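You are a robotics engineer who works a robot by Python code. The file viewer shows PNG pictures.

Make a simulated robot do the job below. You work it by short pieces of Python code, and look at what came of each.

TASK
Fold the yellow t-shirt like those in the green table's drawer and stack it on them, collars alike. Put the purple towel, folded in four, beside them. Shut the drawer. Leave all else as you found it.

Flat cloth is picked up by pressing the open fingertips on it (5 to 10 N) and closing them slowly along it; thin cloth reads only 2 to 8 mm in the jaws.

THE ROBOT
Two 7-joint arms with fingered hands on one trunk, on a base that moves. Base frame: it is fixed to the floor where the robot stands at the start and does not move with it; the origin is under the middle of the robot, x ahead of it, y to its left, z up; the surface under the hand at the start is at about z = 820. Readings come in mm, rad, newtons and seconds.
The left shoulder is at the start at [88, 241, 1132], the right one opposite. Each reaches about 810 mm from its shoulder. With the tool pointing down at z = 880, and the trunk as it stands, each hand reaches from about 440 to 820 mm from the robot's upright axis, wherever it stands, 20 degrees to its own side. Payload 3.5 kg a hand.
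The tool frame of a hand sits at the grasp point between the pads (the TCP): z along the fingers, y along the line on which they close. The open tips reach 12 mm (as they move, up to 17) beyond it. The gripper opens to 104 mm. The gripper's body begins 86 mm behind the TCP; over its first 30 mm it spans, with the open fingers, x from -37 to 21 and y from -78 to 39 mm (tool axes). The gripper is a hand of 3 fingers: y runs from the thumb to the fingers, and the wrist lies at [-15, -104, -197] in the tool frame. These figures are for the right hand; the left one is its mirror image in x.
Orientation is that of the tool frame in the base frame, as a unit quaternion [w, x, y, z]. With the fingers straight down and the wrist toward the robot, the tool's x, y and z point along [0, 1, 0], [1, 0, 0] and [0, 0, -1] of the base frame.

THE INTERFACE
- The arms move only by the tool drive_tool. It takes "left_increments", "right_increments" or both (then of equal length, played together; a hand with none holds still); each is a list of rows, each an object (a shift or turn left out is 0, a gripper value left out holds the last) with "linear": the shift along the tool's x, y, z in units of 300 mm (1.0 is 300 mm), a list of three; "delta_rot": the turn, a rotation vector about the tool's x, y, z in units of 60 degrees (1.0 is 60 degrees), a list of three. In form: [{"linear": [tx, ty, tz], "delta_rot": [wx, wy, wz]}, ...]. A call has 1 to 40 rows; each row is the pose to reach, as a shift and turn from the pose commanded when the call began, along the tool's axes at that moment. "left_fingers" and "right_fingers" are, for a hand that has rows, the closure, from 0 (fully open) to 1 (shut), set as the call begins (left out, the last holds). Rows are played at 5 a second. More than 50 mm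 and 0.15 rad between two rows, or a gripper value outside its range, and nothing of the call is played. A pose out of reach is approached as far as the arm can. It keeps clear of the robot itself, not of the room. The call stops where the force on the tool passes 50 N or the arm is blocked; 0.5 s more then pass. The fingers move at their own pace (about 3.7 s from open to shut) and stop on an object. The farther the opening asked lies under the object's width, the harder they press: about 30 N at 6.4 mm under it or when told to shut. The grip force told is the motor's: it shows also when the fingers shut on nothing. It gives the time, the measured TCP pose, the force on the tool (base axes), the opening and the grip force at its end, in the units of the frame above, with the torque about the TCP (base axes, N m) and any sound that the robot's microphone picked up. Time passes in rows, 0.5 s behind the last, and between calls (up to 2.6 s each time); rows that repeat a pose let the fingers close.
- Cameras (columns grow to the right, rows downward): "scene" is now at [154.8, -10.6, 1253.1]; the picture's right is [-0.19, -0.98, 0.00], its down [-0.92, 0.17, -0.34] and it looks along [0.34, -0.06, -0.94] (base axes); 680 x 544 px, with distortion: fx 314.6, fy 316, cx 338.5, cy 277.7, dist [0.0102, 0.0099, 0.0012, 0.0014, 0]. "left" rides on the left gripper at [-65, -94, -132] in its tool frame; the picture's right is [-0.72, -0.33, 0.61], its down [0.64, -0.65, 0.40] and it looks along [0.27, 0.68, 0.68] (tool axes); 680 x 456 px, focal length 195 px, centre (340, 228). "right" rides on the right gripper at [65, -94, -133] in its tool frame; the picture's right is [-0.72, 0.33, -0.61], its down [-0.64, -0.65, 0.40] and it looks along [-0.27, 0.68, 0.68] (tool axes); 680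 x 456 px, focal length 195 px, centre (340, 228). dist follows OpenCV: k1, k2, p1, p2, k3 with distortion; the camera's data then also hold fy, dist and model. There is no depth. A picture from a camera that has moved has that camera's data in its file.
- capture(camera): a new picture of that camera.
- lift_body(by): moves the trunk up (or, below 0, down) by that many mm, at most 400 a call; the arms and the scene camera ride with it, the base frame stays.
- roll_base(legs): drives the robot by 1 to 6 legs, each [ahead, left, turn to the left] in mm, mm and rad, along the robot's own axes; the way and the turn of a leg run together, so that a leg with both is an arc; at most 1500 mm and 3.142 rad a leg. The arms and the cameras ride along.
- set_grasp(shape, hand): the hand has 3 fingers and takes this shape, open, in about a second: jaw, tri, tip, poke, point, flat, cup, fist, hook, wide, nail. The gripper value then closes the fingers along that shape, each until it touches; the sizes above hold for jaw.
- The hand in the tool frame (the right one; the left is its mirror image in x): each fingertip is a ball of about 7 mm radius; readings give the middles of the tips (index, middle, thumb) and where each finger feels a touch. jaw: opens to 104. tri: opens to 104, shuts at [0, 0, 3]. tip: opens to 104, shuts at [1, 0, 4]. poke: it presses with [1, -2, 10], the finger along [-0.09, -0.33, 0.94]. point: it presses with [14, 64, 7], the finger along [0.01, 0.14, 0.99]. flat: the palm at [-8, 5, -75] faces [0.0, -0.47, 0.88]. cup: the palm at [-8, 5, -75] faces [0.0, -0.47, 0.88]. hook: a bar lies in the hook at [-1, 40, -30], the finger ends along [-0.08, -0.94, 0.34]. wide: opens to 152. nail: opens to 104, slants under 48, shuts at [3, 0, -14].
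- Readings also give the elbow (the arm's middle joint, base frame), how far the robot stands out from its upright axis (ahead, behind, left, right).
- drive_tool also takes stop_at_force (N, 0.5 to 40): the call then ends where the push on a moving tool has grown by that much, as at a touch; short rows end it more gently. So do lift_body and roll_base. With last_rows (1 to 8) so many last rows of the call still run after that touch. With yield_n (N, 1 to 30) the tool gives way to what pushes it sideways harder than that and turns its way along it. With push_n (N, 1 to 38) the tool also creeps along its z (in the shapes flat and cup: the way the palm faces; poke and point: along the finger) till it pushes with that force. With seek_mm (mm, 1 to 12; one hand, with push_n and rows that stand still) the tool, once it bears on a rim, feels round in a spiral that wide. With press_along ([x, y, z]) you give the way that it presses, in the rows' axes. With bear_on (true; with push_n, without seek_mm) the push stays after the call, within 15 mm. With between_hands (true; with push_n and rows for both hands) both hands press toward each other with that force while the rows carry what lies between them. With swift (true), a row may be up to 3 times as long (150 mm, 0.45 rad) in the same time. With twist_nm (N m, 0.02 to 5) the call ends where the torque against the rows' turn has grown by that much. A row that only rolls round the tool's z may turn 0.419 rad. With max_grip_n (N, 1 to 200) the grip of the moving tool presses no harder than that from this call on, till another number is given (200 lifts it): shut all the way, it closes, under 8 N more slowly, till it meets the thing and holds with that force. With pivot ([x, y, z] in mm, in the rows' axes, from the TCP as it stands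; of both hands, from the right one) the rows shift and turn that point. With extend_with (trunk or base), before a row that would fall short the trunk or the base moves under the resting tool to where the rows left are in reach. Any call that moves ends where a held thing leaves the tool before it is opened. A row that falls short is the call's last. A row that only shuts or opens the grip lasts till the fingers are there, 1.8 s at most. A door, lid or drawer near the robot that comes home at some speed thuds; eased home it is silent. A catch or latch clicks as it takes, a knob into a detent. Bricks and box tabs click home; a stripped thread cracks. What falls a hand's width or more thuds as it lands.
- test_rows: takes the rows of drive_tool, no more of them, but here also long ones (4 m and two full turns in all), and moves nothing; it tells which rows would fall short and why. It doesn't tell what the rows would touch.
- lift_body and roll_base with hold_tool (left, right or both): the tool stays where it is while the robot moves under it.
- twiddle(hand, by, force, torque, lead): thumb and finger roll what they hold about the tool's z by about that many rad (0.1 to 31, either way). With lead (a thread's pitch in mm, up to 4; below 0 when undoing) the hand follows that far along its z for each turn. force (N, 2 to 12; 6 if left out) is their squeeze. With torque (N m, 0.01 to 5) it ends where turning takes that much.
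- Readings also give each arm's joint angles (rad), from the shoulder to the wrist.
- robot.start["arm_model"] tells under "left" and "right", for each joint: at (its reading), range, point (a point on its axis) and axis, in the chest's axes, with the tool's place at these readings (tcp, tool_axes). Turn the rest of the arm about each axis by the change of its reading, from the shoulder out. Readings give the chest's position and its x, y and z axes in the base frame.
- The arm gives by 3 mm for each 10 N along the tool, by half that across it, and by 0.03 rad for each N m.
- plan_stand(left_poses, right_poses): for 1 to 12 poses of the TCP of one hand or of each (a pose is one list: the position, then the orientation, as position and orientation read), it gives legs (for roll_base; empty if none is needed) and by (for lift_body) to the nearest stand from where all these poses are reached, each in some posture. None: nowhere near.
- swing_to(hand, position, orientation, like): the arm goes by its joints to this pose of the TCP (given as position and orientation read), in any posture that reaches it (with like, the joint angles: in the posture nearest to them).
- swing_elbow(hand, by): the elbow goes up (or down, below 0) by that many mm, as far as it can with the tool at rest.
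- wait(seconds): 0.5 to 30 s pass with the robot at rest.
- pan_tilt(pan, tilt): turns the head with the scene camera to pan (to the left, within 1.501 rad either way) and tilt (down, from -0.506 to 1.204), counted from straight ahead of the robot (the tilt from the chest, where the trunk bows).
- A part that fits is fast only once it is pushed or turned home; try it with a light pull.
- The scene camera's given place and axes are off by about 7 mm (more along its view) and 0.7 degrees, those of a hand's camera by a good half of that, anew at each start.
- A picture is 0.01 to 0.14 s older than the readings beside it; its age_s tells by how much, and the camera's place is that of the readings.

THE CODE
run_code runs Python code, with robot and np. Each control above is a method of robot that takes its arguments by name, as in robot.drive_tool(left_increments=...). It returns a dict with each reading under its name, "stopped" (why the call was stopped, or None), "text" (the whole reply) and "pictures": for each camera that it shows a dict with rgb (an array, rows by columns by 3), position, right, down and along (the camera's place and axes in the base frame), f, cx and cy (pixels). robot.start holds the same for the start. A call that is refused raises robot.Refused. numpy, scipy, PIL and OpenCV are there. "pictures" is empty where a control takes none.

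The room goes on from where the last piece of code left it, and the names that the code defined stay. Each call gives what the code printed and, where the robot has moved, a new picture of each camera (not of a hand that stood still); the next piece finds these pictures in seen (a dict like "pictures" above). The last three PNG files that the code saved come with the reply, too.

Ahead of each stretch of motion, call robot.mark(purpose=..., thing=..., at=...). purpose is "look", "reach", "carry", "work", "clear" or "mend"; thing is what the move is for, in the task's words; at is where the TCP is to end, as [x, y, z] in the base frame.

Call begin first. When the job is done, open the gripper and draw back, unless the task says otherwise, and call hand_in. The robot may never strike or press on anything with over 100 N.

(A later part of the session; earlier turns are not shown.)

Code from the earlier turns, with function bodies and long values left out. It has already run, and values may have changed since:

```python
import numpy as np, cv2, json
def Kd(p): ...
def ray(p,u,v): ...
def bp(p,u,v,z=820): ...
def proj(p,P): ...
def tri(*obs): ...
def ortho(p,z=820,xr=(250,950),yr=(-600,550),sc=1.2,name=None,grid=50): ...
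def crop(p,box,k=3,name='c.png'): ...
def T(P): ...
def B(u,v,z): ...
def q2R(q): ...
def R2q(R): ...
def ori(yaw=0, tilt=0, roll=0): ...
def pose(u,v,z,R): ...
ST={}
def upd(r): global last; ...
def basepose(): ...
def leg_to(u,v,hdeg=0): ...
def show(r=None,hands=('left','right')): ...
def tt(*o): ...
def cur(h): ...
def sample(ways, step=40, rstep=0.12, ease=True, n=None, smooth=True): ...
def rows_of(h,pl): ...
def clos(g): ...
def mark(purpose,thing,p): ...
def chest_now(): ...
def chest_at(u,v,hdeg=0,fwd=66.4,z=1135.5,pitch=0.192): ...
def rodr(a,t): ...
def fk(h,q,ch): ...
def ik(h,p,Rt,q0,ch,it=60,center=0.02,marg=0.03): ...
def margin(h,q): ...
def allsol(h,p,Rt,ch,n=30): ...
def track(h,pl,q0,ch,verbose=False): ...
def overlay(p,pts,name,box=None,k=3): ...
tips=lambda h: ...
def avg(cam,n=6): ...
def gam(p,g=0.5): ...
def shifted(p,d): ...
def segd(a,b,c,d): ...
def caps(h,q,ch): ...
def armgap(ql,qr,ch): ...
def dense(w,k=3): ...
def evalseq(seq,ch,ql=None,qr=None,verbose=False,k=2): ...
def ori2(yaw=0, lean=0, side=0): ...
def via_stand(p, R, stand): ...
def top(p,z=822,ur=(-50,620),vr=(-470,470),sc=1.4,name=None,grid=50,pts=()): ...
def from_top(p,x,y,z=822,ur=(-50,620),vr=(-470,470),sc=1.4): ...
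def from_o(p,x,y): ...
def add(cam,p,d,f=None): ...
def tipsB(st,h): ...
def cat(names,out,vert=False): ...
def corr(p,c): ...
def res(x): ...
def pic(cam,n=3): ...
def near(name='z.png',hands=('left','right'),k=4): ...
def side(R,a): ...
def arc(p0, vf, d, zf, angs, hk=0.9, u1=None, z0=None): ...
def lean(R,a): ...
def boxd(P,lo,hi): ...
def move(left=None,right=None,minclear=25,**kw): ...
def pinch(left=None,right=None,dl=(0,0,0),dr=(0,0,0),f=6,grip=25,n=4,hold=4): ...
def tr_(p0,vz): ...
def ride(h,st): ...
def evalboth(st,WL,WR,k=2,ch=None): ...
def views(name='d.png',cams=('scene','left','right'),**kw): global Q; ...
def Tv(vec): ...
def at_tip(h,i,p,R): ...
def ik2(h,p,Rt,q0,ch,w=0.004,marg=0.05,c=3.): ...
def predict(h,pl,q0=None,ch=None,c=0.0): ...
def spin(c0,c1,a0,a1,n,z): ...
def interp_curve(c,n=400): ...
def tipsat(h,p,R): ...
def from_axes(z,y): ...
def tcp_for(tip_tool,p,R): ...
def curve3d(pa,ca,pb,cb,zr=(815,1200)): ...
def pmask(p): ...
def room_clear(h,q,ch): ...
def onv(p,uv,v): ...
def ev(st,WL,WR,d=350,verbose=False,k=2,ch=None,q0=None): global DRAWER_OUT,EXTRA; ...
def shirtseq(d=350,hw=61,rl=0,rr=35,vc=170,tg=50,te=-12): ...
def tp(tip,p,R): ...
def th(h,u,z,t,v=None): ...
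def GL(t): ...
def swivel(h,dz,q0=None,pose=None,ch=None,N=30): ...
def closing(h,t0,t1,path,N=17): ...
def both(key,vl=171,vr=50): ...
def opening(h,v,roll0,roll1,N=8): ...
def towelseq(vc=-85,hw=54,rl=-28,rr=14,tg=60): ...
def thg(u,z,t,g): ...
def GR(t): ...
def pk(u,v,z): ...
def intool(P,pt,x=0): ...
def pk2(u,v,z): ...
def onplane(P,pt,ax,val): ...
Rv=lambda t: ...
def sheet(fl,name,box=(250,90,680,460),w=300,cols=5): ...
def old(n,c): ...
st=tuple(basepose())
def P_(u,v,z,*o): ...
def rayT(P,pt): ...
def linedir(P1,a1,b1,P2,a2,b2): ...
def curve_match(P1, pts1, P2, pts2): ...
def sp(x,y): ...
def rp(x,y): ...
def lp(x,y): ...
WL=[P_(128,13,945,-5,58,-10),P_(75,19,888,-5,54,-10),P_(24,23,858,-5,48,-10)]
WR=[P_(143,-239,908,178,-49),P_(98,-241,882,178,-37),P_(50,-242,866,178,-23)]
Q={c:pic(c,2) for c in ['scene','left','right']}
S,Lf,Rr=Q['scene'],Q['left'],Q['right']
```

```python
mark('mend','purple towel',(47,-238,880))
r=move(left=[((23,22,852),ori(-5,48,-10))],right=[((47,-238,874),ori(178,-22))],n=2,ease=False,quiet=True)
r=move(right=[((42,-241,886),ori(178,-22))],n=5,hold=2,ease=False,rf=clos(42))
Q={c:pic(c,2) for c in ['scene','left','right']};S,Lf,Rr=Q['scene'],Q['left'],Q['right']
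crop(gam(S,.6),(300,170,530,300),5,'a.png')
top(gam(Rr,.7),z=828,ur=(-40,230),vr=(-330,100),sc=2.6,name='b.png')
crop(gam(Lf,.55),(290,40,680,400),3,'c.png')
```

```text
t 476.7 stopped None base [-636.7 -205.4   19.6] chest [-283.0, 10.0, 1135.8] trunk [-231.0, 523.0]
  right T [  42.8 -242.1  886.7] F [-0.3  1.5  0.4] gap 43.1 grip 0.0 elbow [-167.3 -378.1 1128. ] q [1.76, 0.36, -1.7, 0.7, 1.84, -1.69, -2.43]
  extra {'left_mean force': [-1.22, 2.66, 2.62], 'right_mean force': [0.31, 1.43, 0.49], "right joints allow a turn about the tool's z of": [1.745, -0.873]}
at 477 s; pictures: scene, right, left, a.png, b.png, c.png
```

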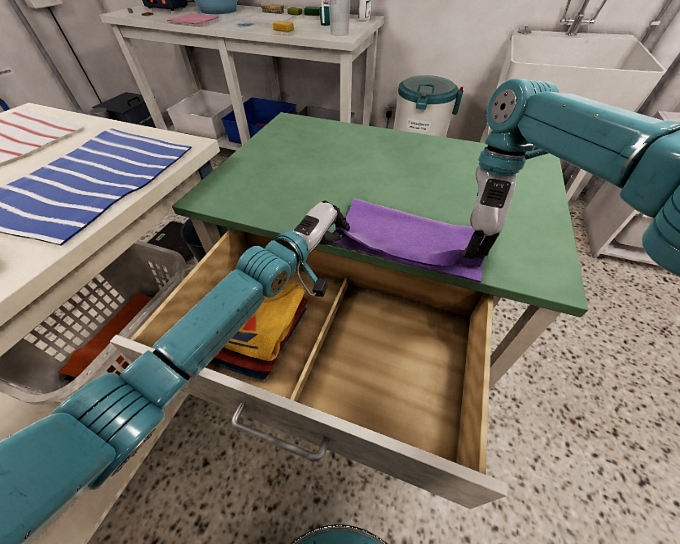

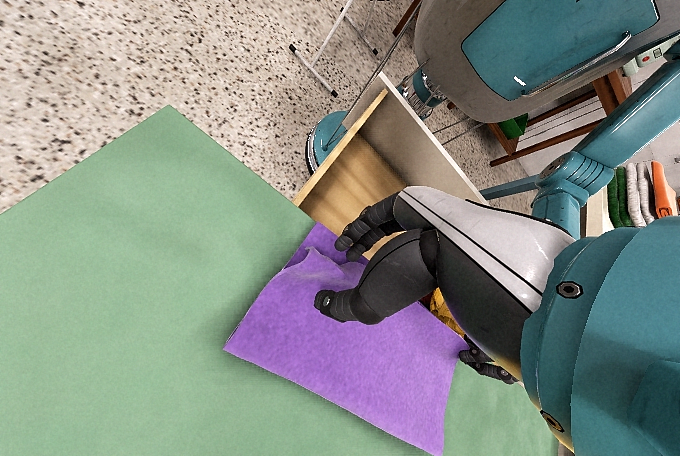

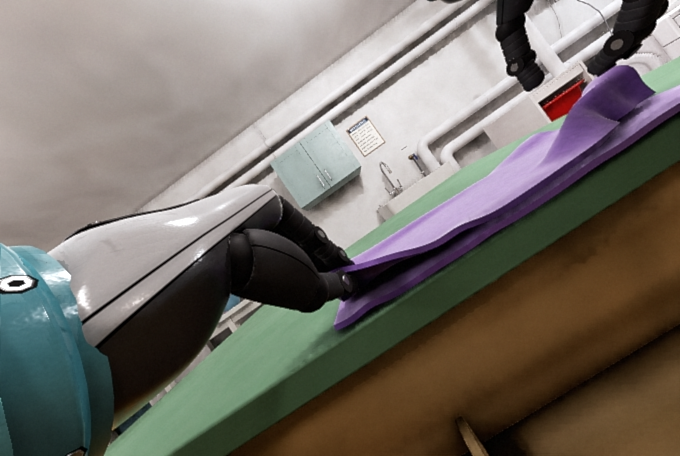

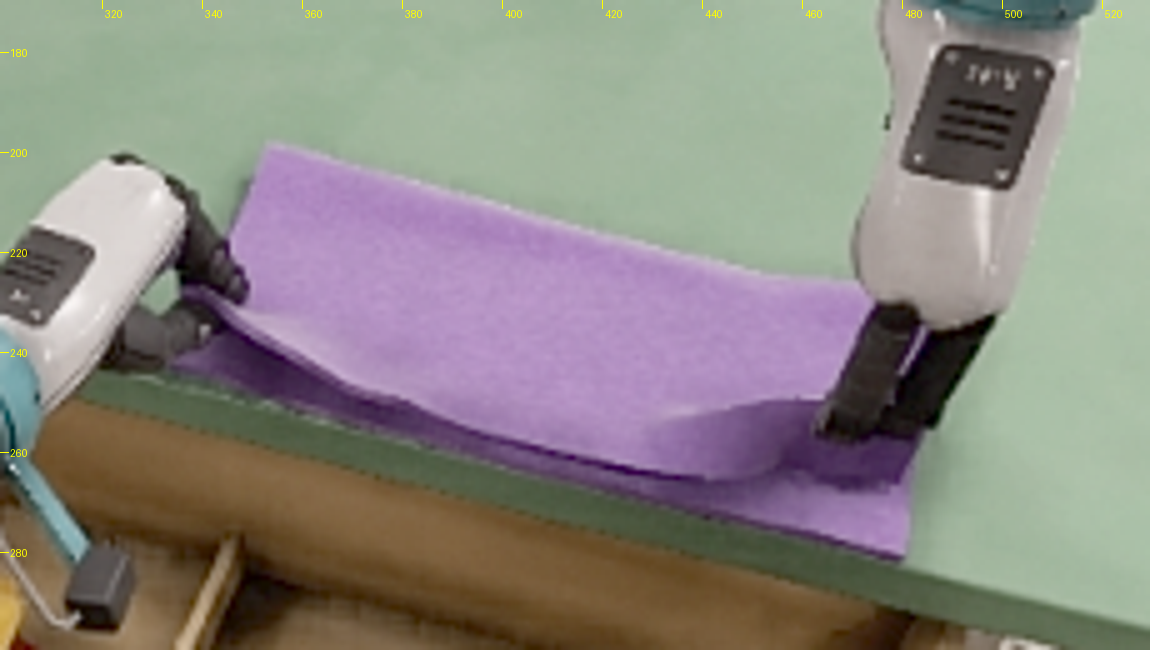

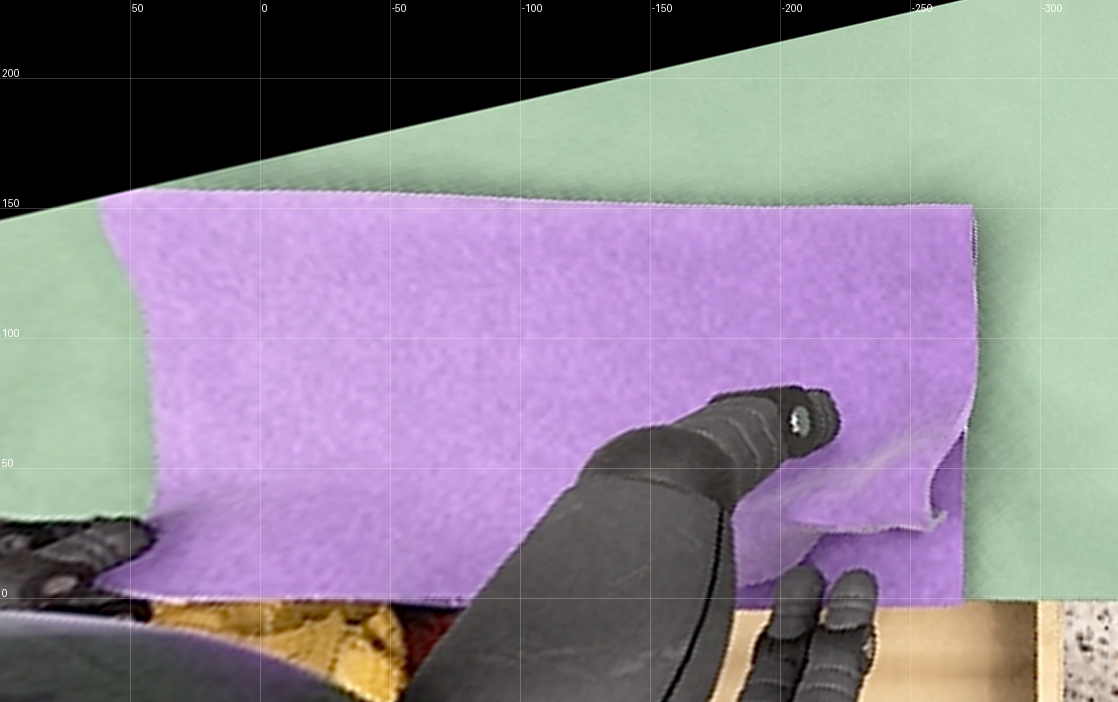

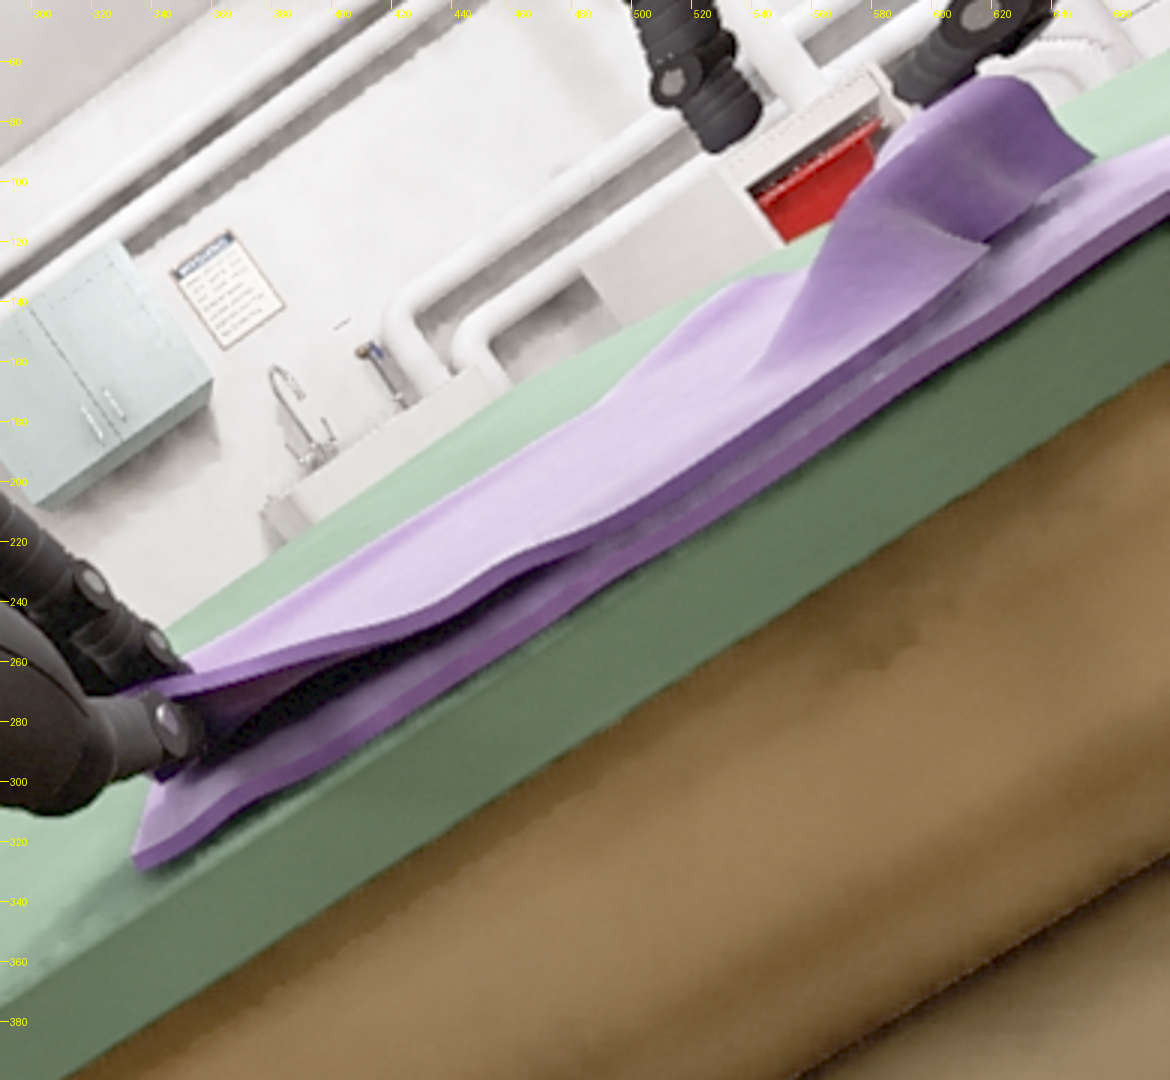

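```python
q00={h:ST[h+'_joint angles'] for h in ('left','right')}
Rp=ori(92,0,-10)
WR=[cur('right'),P_(60,-246,895,135,-10,-5),(np.array([82,-250,868.]),Rp),(np.array([82,-250,835.]),Rp)]
qs=ev(st,None,WR,d=340,verbose=True,ch=chest_now(),q0=q00,k=4)
mark('clear','purple towel',(-20,36,858))
r=move(left=[((22,22,854),None)],n=1,hold=1,lf=clos(17),quiet=True)
r=move(left=[((-22,36,860),None)],n=4,ease=False,quiet=True)
mark('mend','purple towel',(82,-250,868))
r=move(left=[((-150,110,885),ori(-3,46,-5)),((-280,160,868),ori(0,46))],right=WR[1:3],lf=clos(26),rf=clos(30))
Q={c:pic(c,2) for c in ['scene','left','right']};S,Lf,Rr=Q['scene'],Q['left'],Q['right']
top(gam(S,.6),z=828,ur=(-40,230),vr=(-330,100),sc=2.6,name='a.png')
top(gam(Rr,.7),z=828,ur=(-40,230),vr=(-330,100),sc=2.6,name='b.png')
```

```text
(np.float64(-636.7023631654184), np.float64(-205.3589071347326), np.float64(19.559239276068283))  | r err 2 marg 0.17 clear 107 wrist/green
    r [1.77, 0.36, -1.71, 0.7, 1.85, -1.69, -2.42] 0 [-167.6 -379.1 1129.3] 171 wrist/green
    r [1.72, 0.26, -1.56, 0.21, 2.01, -1.68, -2.09] 2 [-171.7 -348.4 1119.6] 176 wrist/green
    r [1.58, 0.71, -1.46, 0.95, 2.0, -1.05, -1.25] 0 [-181.1 -483.5 1091. ] 140 wrist/green
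    r [1.5, 0.68, -1.41, 0.9, 1.97, -1.03, -1.3] 0 [-182.6 -476.9 1071.7] 107 wrist/green
Traceback (most recent call last):
  File "code236", line 9, in <module>
    r=move(left=[((-150,110,885),ori(-3,46,-5)),((-280,160,868),ori(0,46))],right=WR[1:3],lf=clos(26),rf=clos(30))
  File "code41", line 35, in move
    if 'short' in t['text'] and not kw.pop('force',False): raise RuntimeError(t['text'][:400])
                                                           ^^^^^^^^^^^^^^^^^^^^^^^^^^^^^^^^^^^
RuntimeError: right hand would fall short: row 7 (row 7: the arm is stretched; short by 5.0 mm and 0.122 rad; another posture of the arm reaches the last pose; with extend_with the robot looks for a place from which the rows are in reach)
left fingertips at the last pose, as now bent (base frame): [[121.0, 211.0, 876.0], [127.0, 227.0, 876.0], [101.0, 225.0, 853.0]]
right fingertips at the last pose, as now ben
at 479 s; pictures: scene, left
```

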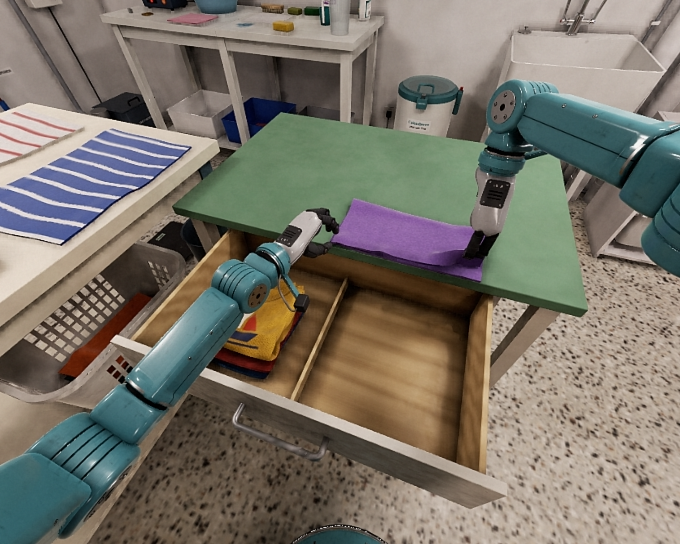

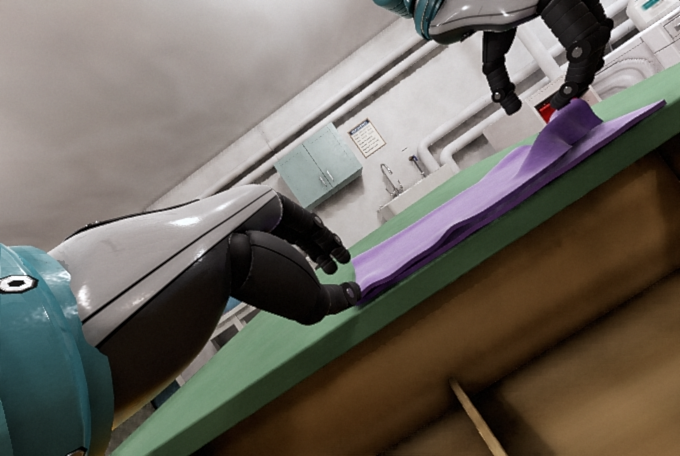

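```python
WR=[P_(52,-246,893,135,-16,-17),(np.array([82,-250,872.]),Rp)]
mark('mend','purple towel',(82,-250,872))
r=move(left=[((-150,110,885),ori(-3,46,-5)),((-280,160,868),ori(0,46))],right=WR,lf=clos(26),rf=clos(30))
Q={c:pic(c,2) for c in ['scene','left','right']};S,Lf,Rr=Q['scene'],Q['left'],Q['right']
top(gam(S,.6),z=828,ur=(-40,230),vr=(-330,100),sc=2.6,name='a.png')
top(gam(Rr,.7),z=828,ur=(-40,230),vr=(-330,100),sc=2.6,name='b.png')
crop(gam(Rr,.7),(180,150,440,380),4,'c.png')
```

```text
t 482.2 stopped None base [-636.7 -205.4   19.6] chest [-283.3, 10.2, 1136.5] trunk [-231.0, 523.0]
  left T [-281.   159.2  867.2] F [-1.7  1.9  1.4] gap 25.1 grip 0.0 elbow [-773.7  180.9  899. ] q [-0.29, 0.6, -0.0, 2.36, 0.27, -0.32, 0.25]
  right T [  81.5 -249.7  872.5] F [-0.8  1.1  0.4] gap 28.5 grip 0.1 elbow [-180.4 -484.2 1101. ] q [1.63, 0.71, -1.55, 0.96, 2.06, -1.03, -1.26]
  extra {"left joints allow a turn about the tool's z of": [0.873, -0.524], "right joints allow a turn about the tool's z of": [0.524, -0.349]}
at 482 s; pictures: scene, right, left, a.png, b.png, c.png
```

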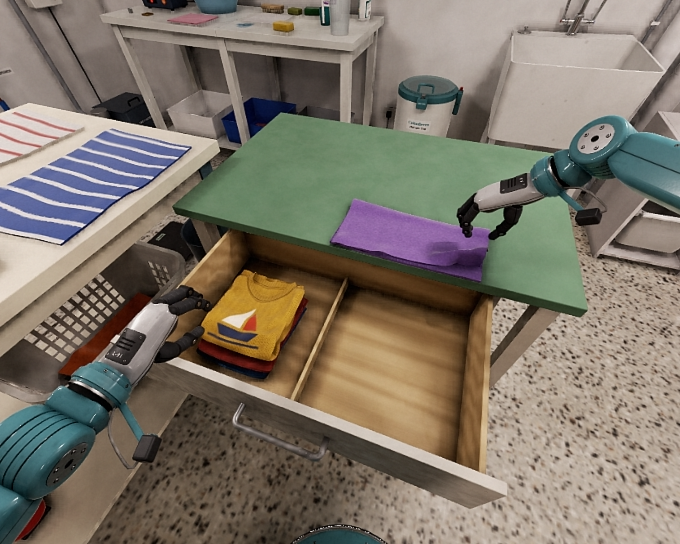

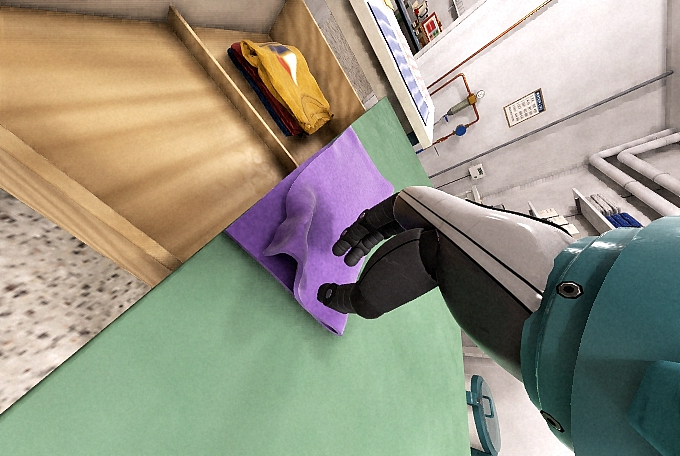

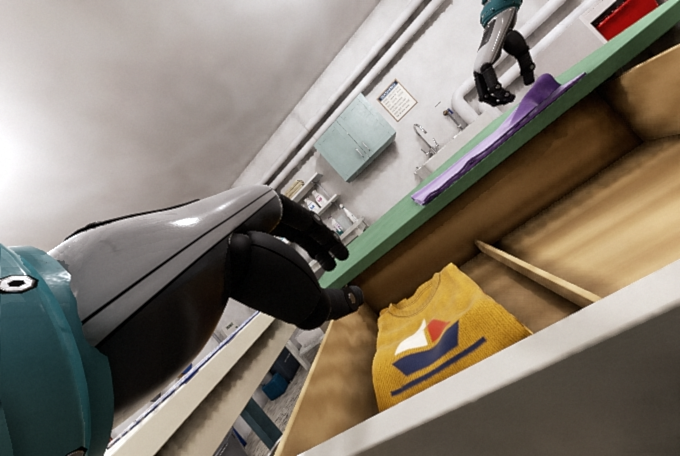

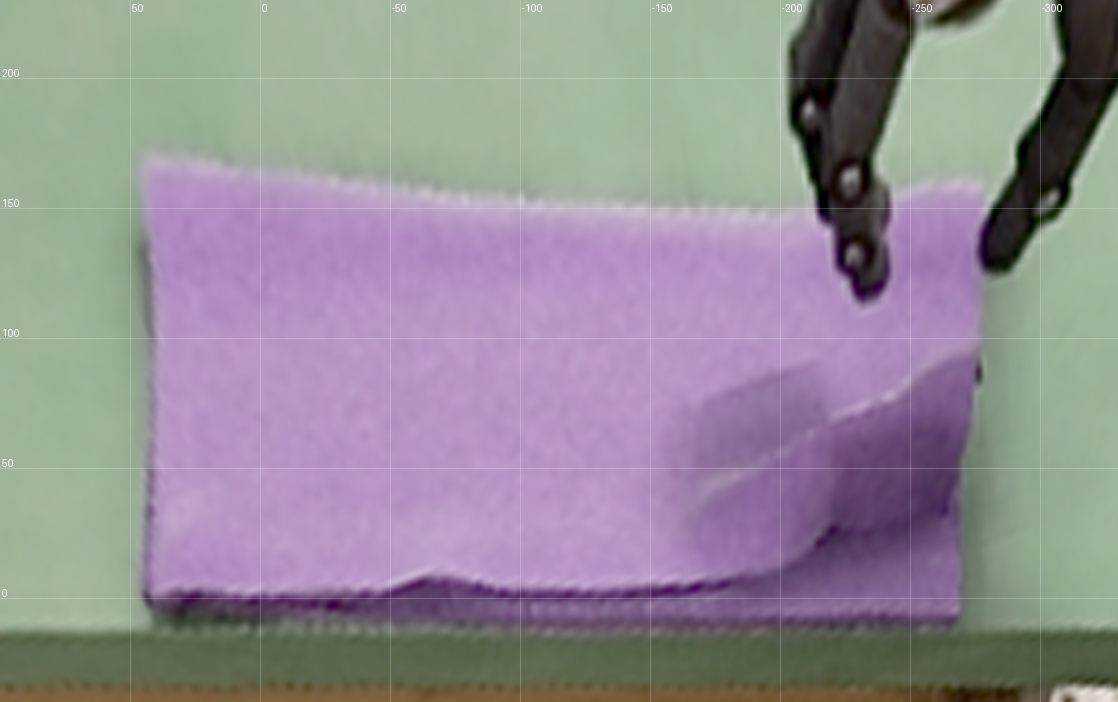

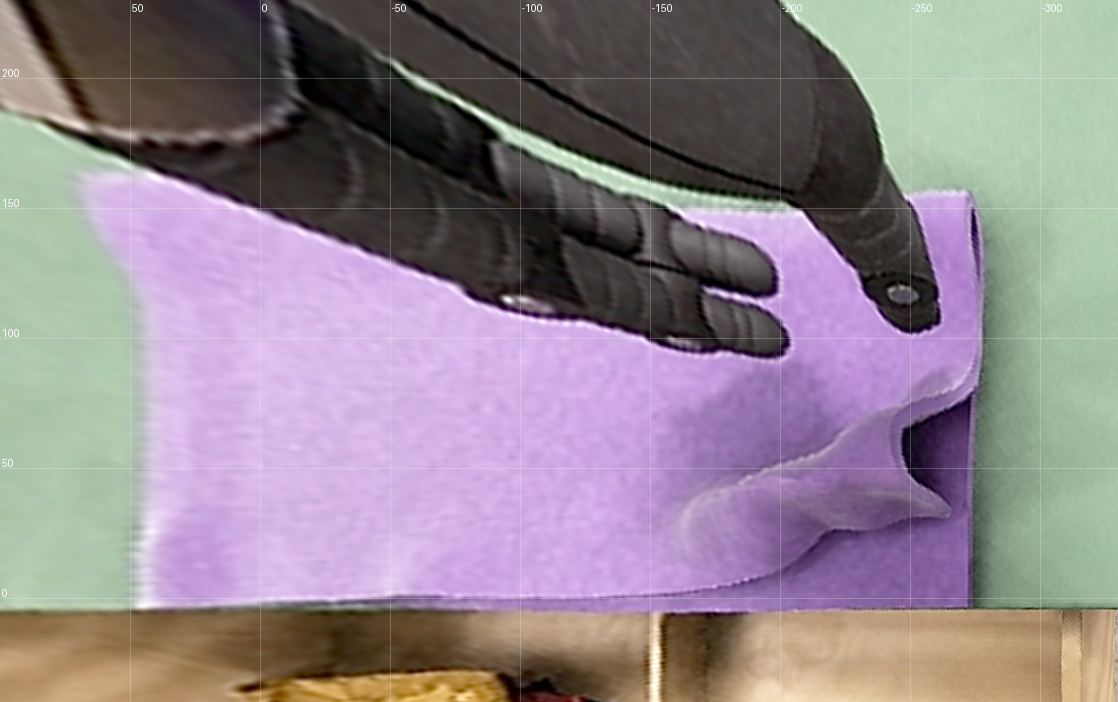

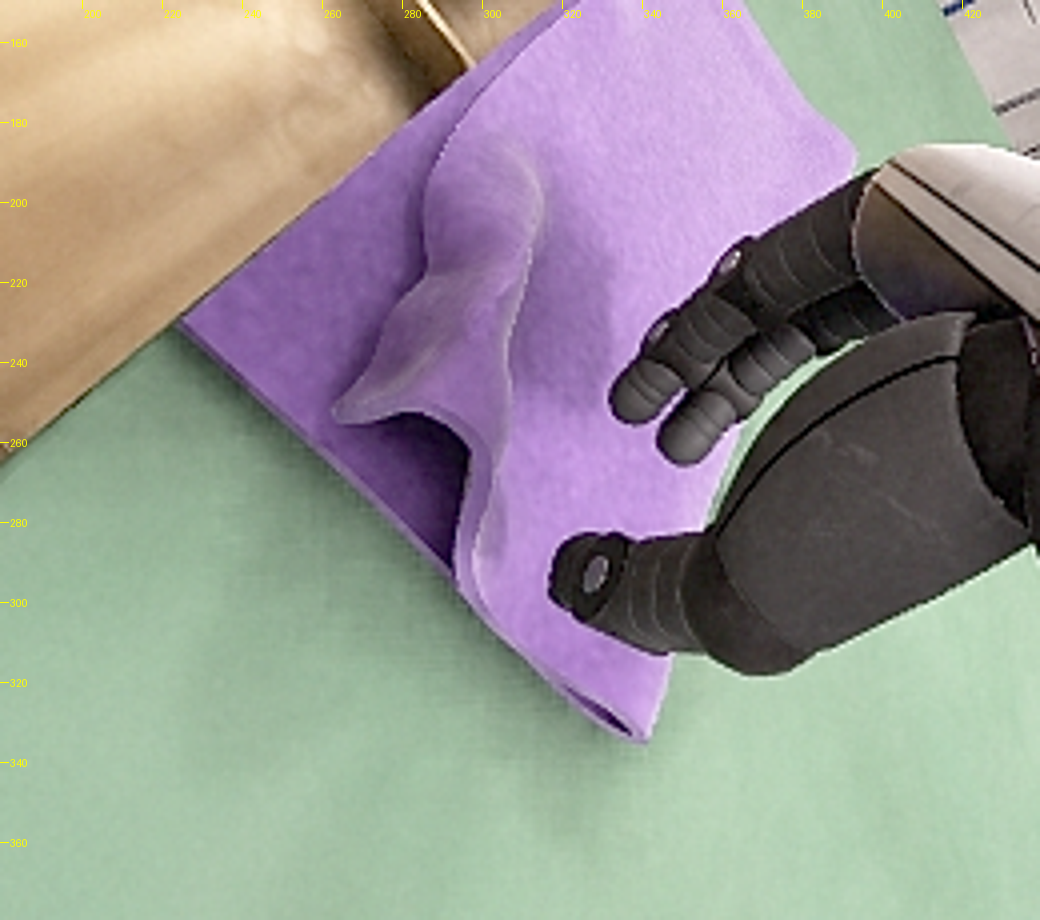

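```python
Rp=ori(91,7,-8)
pg=np.array([80,-256,836.])
print(tipsat('right',pg,Rp))
mark('mend','purple towel',pg)
r=move(right=[(pg+[0,0,12],Rp)],n=3,quiet=True)
r=move(right=[(pg+[0,0,-8],Rp)],n=4,ease=False,stop_at_force=4)
print(tipsat('right',*cur('right')));print([l for l in r['text'].split('\n') if 'touch' in l or 'feel' in l])
Q={c:pic(c,2) for c in ['scene','left','right']};S,Lf,Rr=Q['scene'],Q['left'],Q['right']
crop(gam(Rr,.7),(230,180,430,360),5,'c.png')
crop(gam(Lf,.6),(440,20,610,150),6,'b.png')
```

```text
[array([  74.9, -234.2,  834.4]), array([  90.9, -233.4,  836.7]), array([  80.6, -278. ,  830.2])]
t 484.5 stopped stopped in row 4 (right hand): the force on the tool changed by as much as was asked; the commanded pose now lies on the row's line, as far along as the tool got base [-636.7 -205.4   19.6] chest [-283.4, 10.2, 1136.5] trunk [-231.0, 524.0]
  right T [  79.8 -255.6  837.5] F [-0.4  0.7  2.6] gap 29.4 grip 0.1 elbow [-186.6 -487.7 1070. ] q [1.49, 0.72, -1.44, 0.87, 2.17, -1.01, -1.41]
  extra {"right joints allow a turn about the tool's z of": [0.524, -0.175], 'stopped in row 4 (right hand)': "the force on the tool changed by as much as was asked; the commanded pose now lies on the row's line, as far along as the tool got"}
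[array([  74.7, -233.8,  835.9]), array([  90.8, -233.1,  838.1]), array([  80.4, -277.7,  831.7])]
[]
at 484 s; pictures: scene, right, c.png, b.png
```

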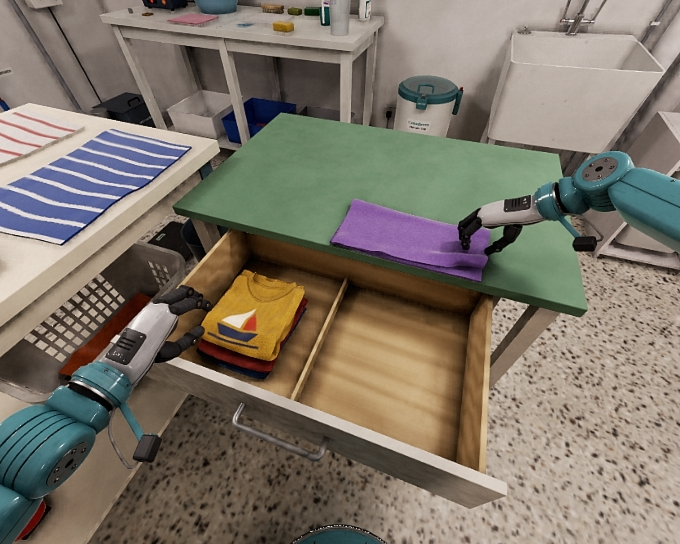

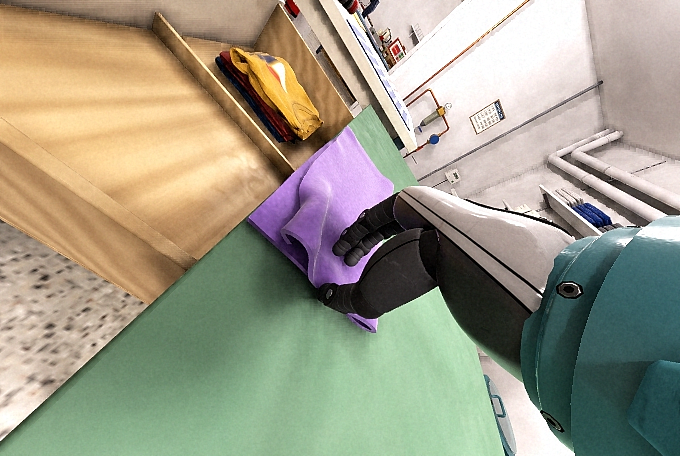

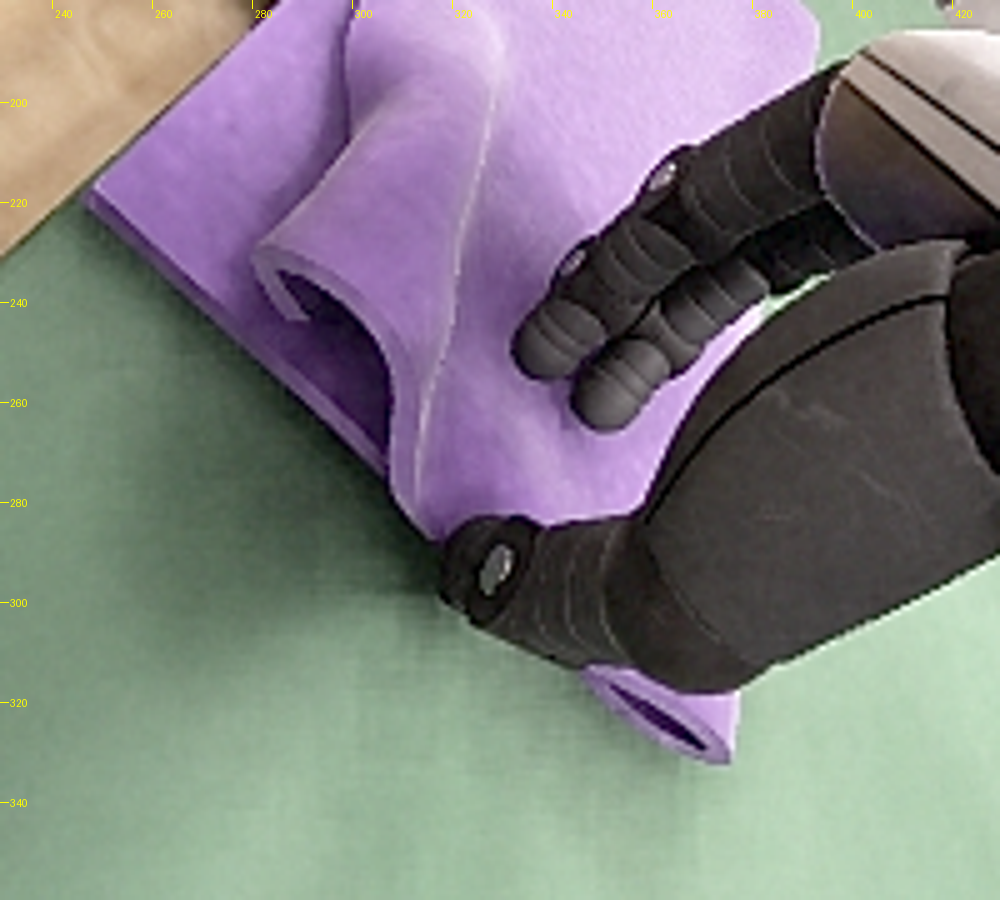

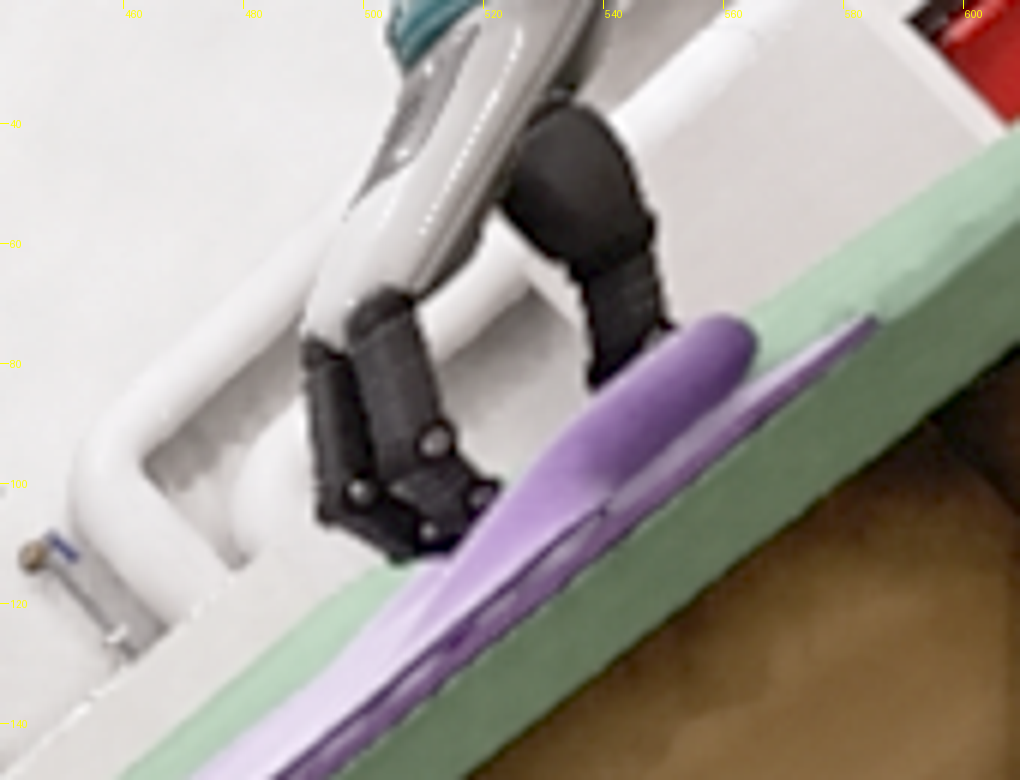

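```python
r=move(right=[(None,None)],n=1,hold=8,push_n=7,max_grip_n=28,rf=1)
print(ST['right_fingertips'])
Q={c:pic(c,1) for c in ['right']}
crop(gam(Q['right'],.7),(230,180,430,360),5,'a.png')
mark('mend','purple towel',(70,-245,900))
r=move(right=[((72,-248,895),ori(91,3,-6))],n=5)
Q={c:pic(c,2) for c in ['scene','left','right']};S,Lf,Rr=Q['scene'],Q['left'],Q['right']
crop(gam(Rr,.7),(230,180,430,360),5,'c.png')
crop(gam(S,.6),(410,160,540,300),6,'b.png')
```

```text
t 487.6 stopped None base [-636.7 -205.4   19.6] chest [-283.7, 10.3, 1136.6] trunk [-231.0, 524.0]
  right T [  81.8 -255.2  835.6] F [ 1.  -0.6  7. ] gap 3.7 grip 28.5 elbow [-185.8 -484.2 1069. ] q [1.48, 0.71, -1.43, 0.85, 2.17, -1.01, -1.42]
  extra {'left_mean force': [-0.99, 2.78, 1.21], 'right_mean force': [0.35, -0.22, 6.37], "right joints allow a turn about the tool's z of": [0.524, -0.175]}
[[5.9, 7.0, 3.2], [-11.3, 6.0, 2.8], [1.3, -7.1, 0.8]]
t 489.0 stopped None base [-636.7 -205.4   19.6] chest [-283.2, 10.2, 1136.5] trunk [-231.0, 524.0]
  right T [  71.3 -248.2  891. ] F [-0.4  0.7  0.1] gap 3.7 grip 28.2 elbow [-180.6 -486.4 1101. ] q [1.62, 0.72, -1.46, 0.94, 2.08, -1.12, -1.22]
  extra {"right joints allow a turn about the tool's z of": [0.698, -0.349]}
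at 490 s; pictures: scene, right, a.png, c.png, b.png
```

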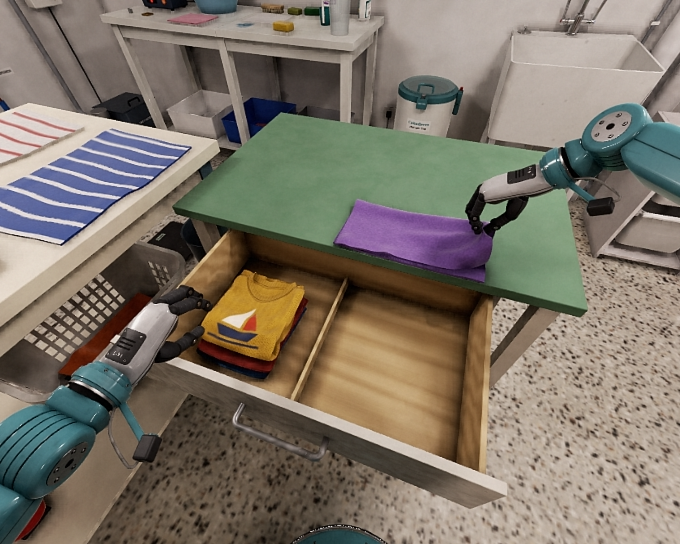

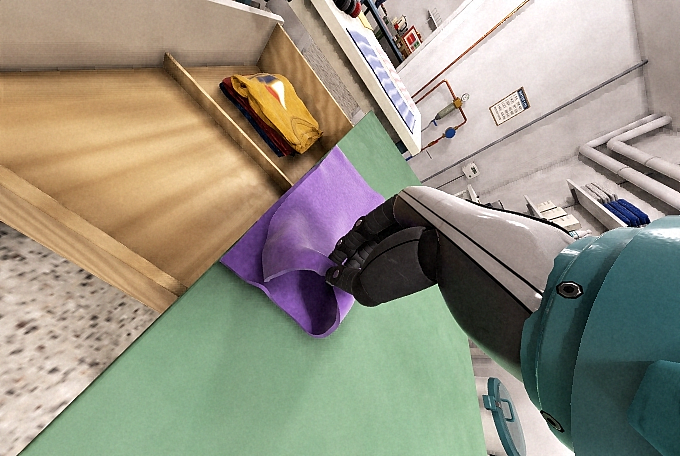

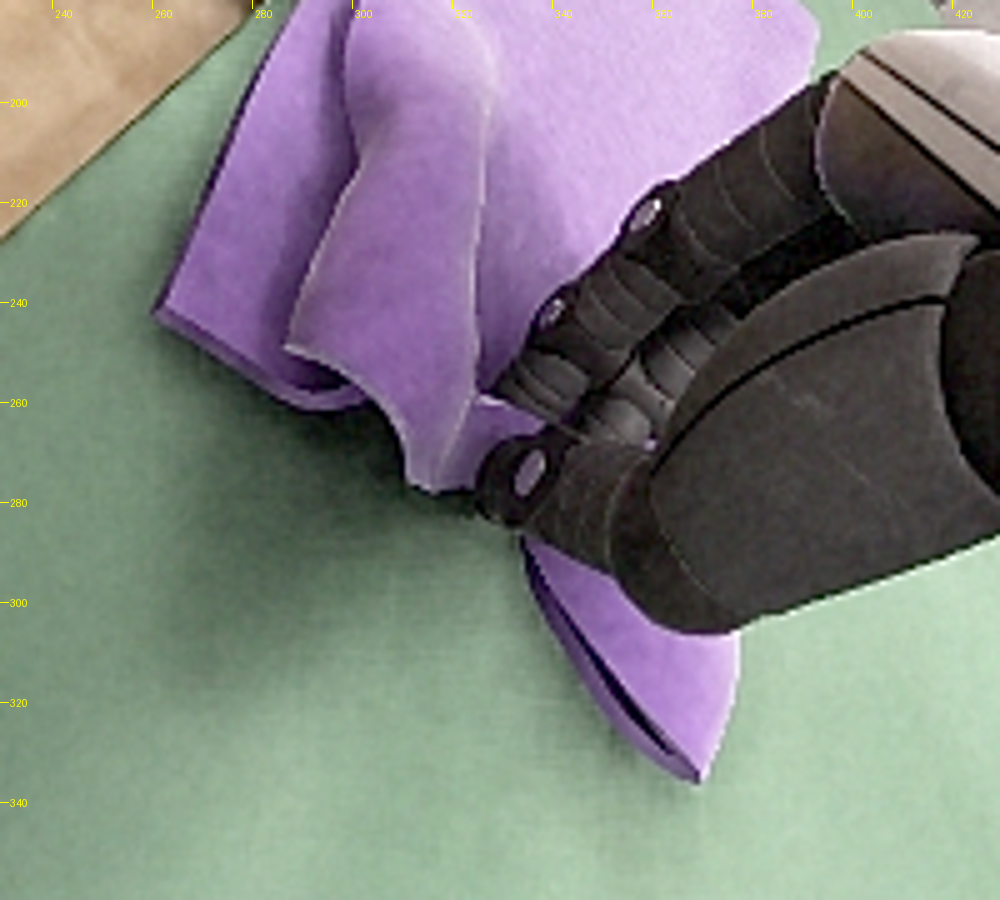

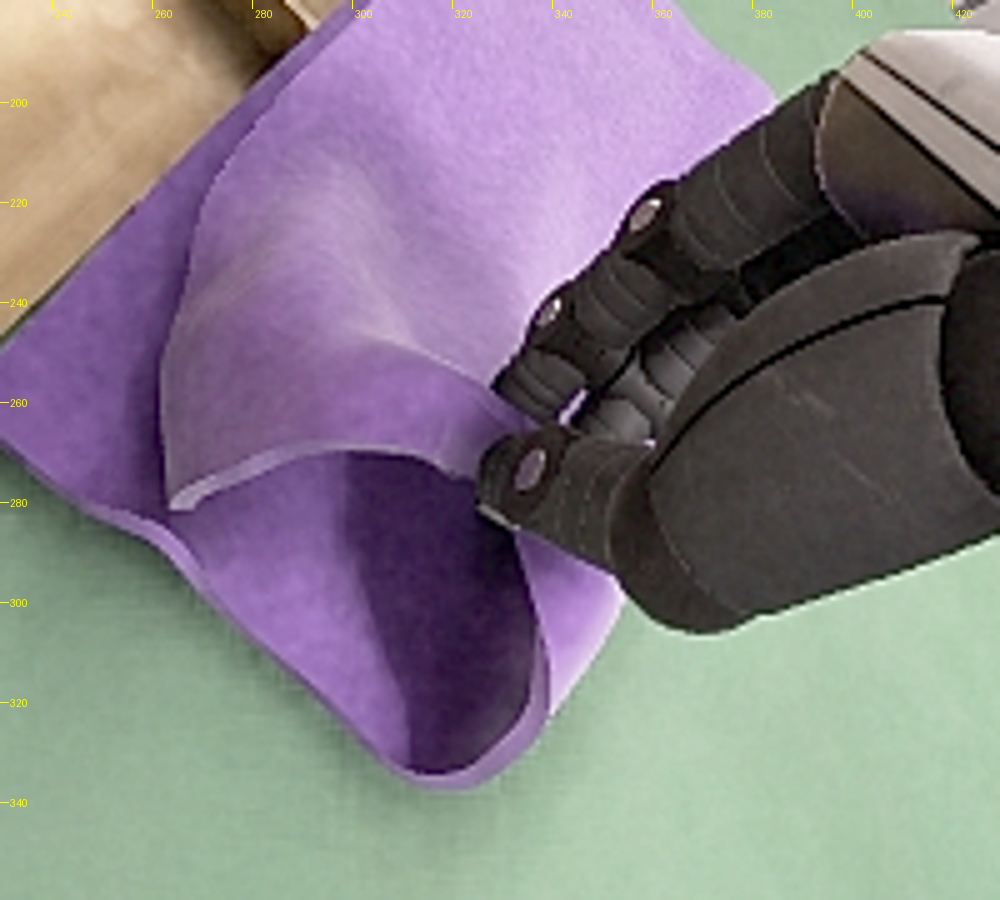

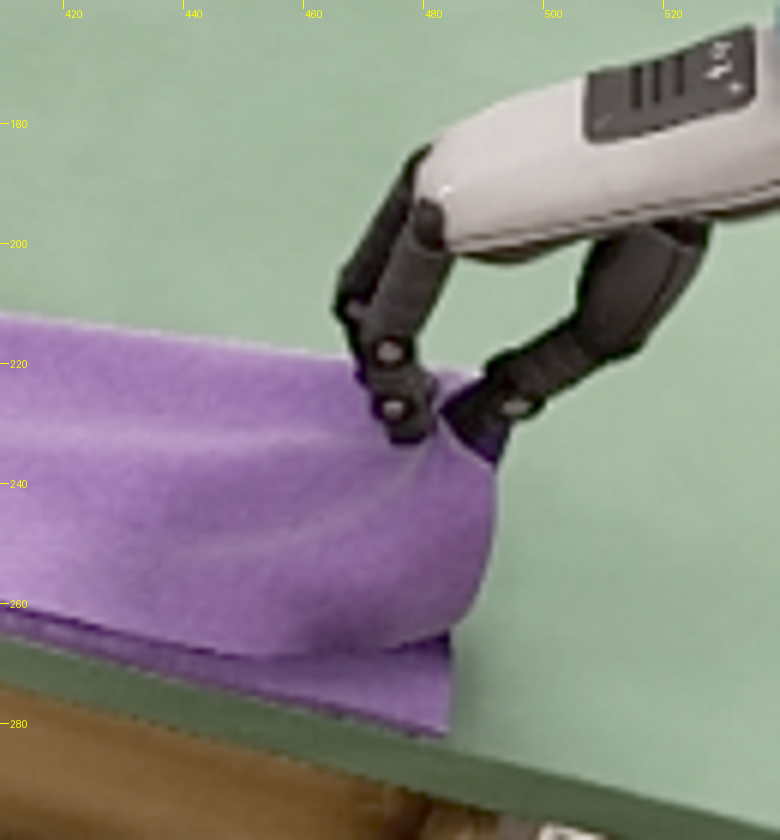

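```python
q00={h:ST[h+'_joint angles'] for h in ('left','right')}
for ro in (-10,-15,-20):
    WR=[cur('right'),P_(70,-180,885,91,0,ro),P_(78,-120,835,91,0,ro),P_(60,-130,1020,91,0,ro),P_(-130,-230,1000,91,0,0),P_(-140,-235,830,91,0,0),P_(-140,-170,760,91,-20,0),P_(-140,-90,692,91,-38,0)]
    qs=ev(st,None,WR,d=340,verbose=(ro==-15),ch=chest_now(),q0=q00,k=4)
mark('mend','purple towel',(76,-250,862))
r=move(right=[((72,-252,858),ori(91,0,-8))],n=3,quiet=True)
r=move(right=[((72,-252,868),None)],n=2,hold=1,rf=clos(70),quiet=True)
r=move(right=[((70,-200,893),ori(91,0,-12)),((76,-120,872),ori(91,0,-14))])
Q={c:pic(c,2) for c in ['scene','left','right']};S,Lf,Rr=Q['scene'],Q['left'],Q['right']
top(gam(S,.6),z=828,ur=(-40,230),vr=(-330,100),sc=2.6,name='a.png')
top(gam(Rr,.7),z=828,ur=(-40,230),vr=(-330,100),sc=2.6,name='b.png')
```

```text
(np.float64(-636.7023631654184), np.float64(-205.3589071347326), np.float64(19.559239276068283))  | r err 0 marg 0.46 clear 93 wrist/green
(np.float64(-636.7023631654184), np.float64(-205.3589071347326), np.float64(19.559239276068283))  | r err 0 marg 0.45 clear 93 wrist/green
    r [1.61, 0.72, -1.45, 0.94, 2.06, -1.12, -1.21] 0 [-181.  -485.9 1099.6] 162 wrist/green
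    r [1.62, 0.65, -1.5, 1.13, 1.83, -0.9, -1.0] 0 [-176.3 -467.3 1098.8] 153 cam/green
    r [1.53, 0.42, -1.47, 0.85, 1.81, -0.85, -1.08] 0 [-173.5 -397.3 1070.6] 102 cam/green
    r [1.85, 0.53, -1.43, 1.07, 1.81, -1.13, -0.82] 0 [-169.6 -428.6 1160.5] 288 cam/green
    r [1.82, 1.08, -1.42, 1.97, 1.9, -1.14, -0.38] 0 [-228.7 -583.9 1146.2] 298 wrist/green
    r [1.48, 1.09, -1.59, 1.98, 1.63, -0.78, -0.48] 0 [-236.2 -588.2 1086.7] 135 wrist/sideR
    r [1.49, 0.63, -1.7, 1.69, 1.35, -1.02, -0.15] 0 [-183.  -463.1 1058.2] 119 wrist/green
    r [1.39, 0.05, -1.75, 0.98, 1.35, -1.22, -0.24] 0 [-210.6 -295.7 1017.1] 93 wrist/green
(np.float64(-636.7023631654184), np.float64(-205.3589071347326), np.float64(19.559239276068283))  | r err 0 marg 0.45 clear 93 wrist/green
t 494.1 stopped None base [-636.7 -205.4   19.6] chest [-283.3, 10.1, 1136.4] trunk [-231.0, 524.0]
  right T [  75.4 -119.7  871.7] F [-0.3  1.   0.7] gap 69.1 grip 0.1 elbow [-168.6 -402.2 1100. ] q [1.65, 0.44, -1.58, 0.89, 1.92, -0.88, -1.04]
  extra {"right joints allow a turn about the tool's z of": [0.349, -0.175]}
at 494 s; pictures: scene, right, a.png, b.png
```

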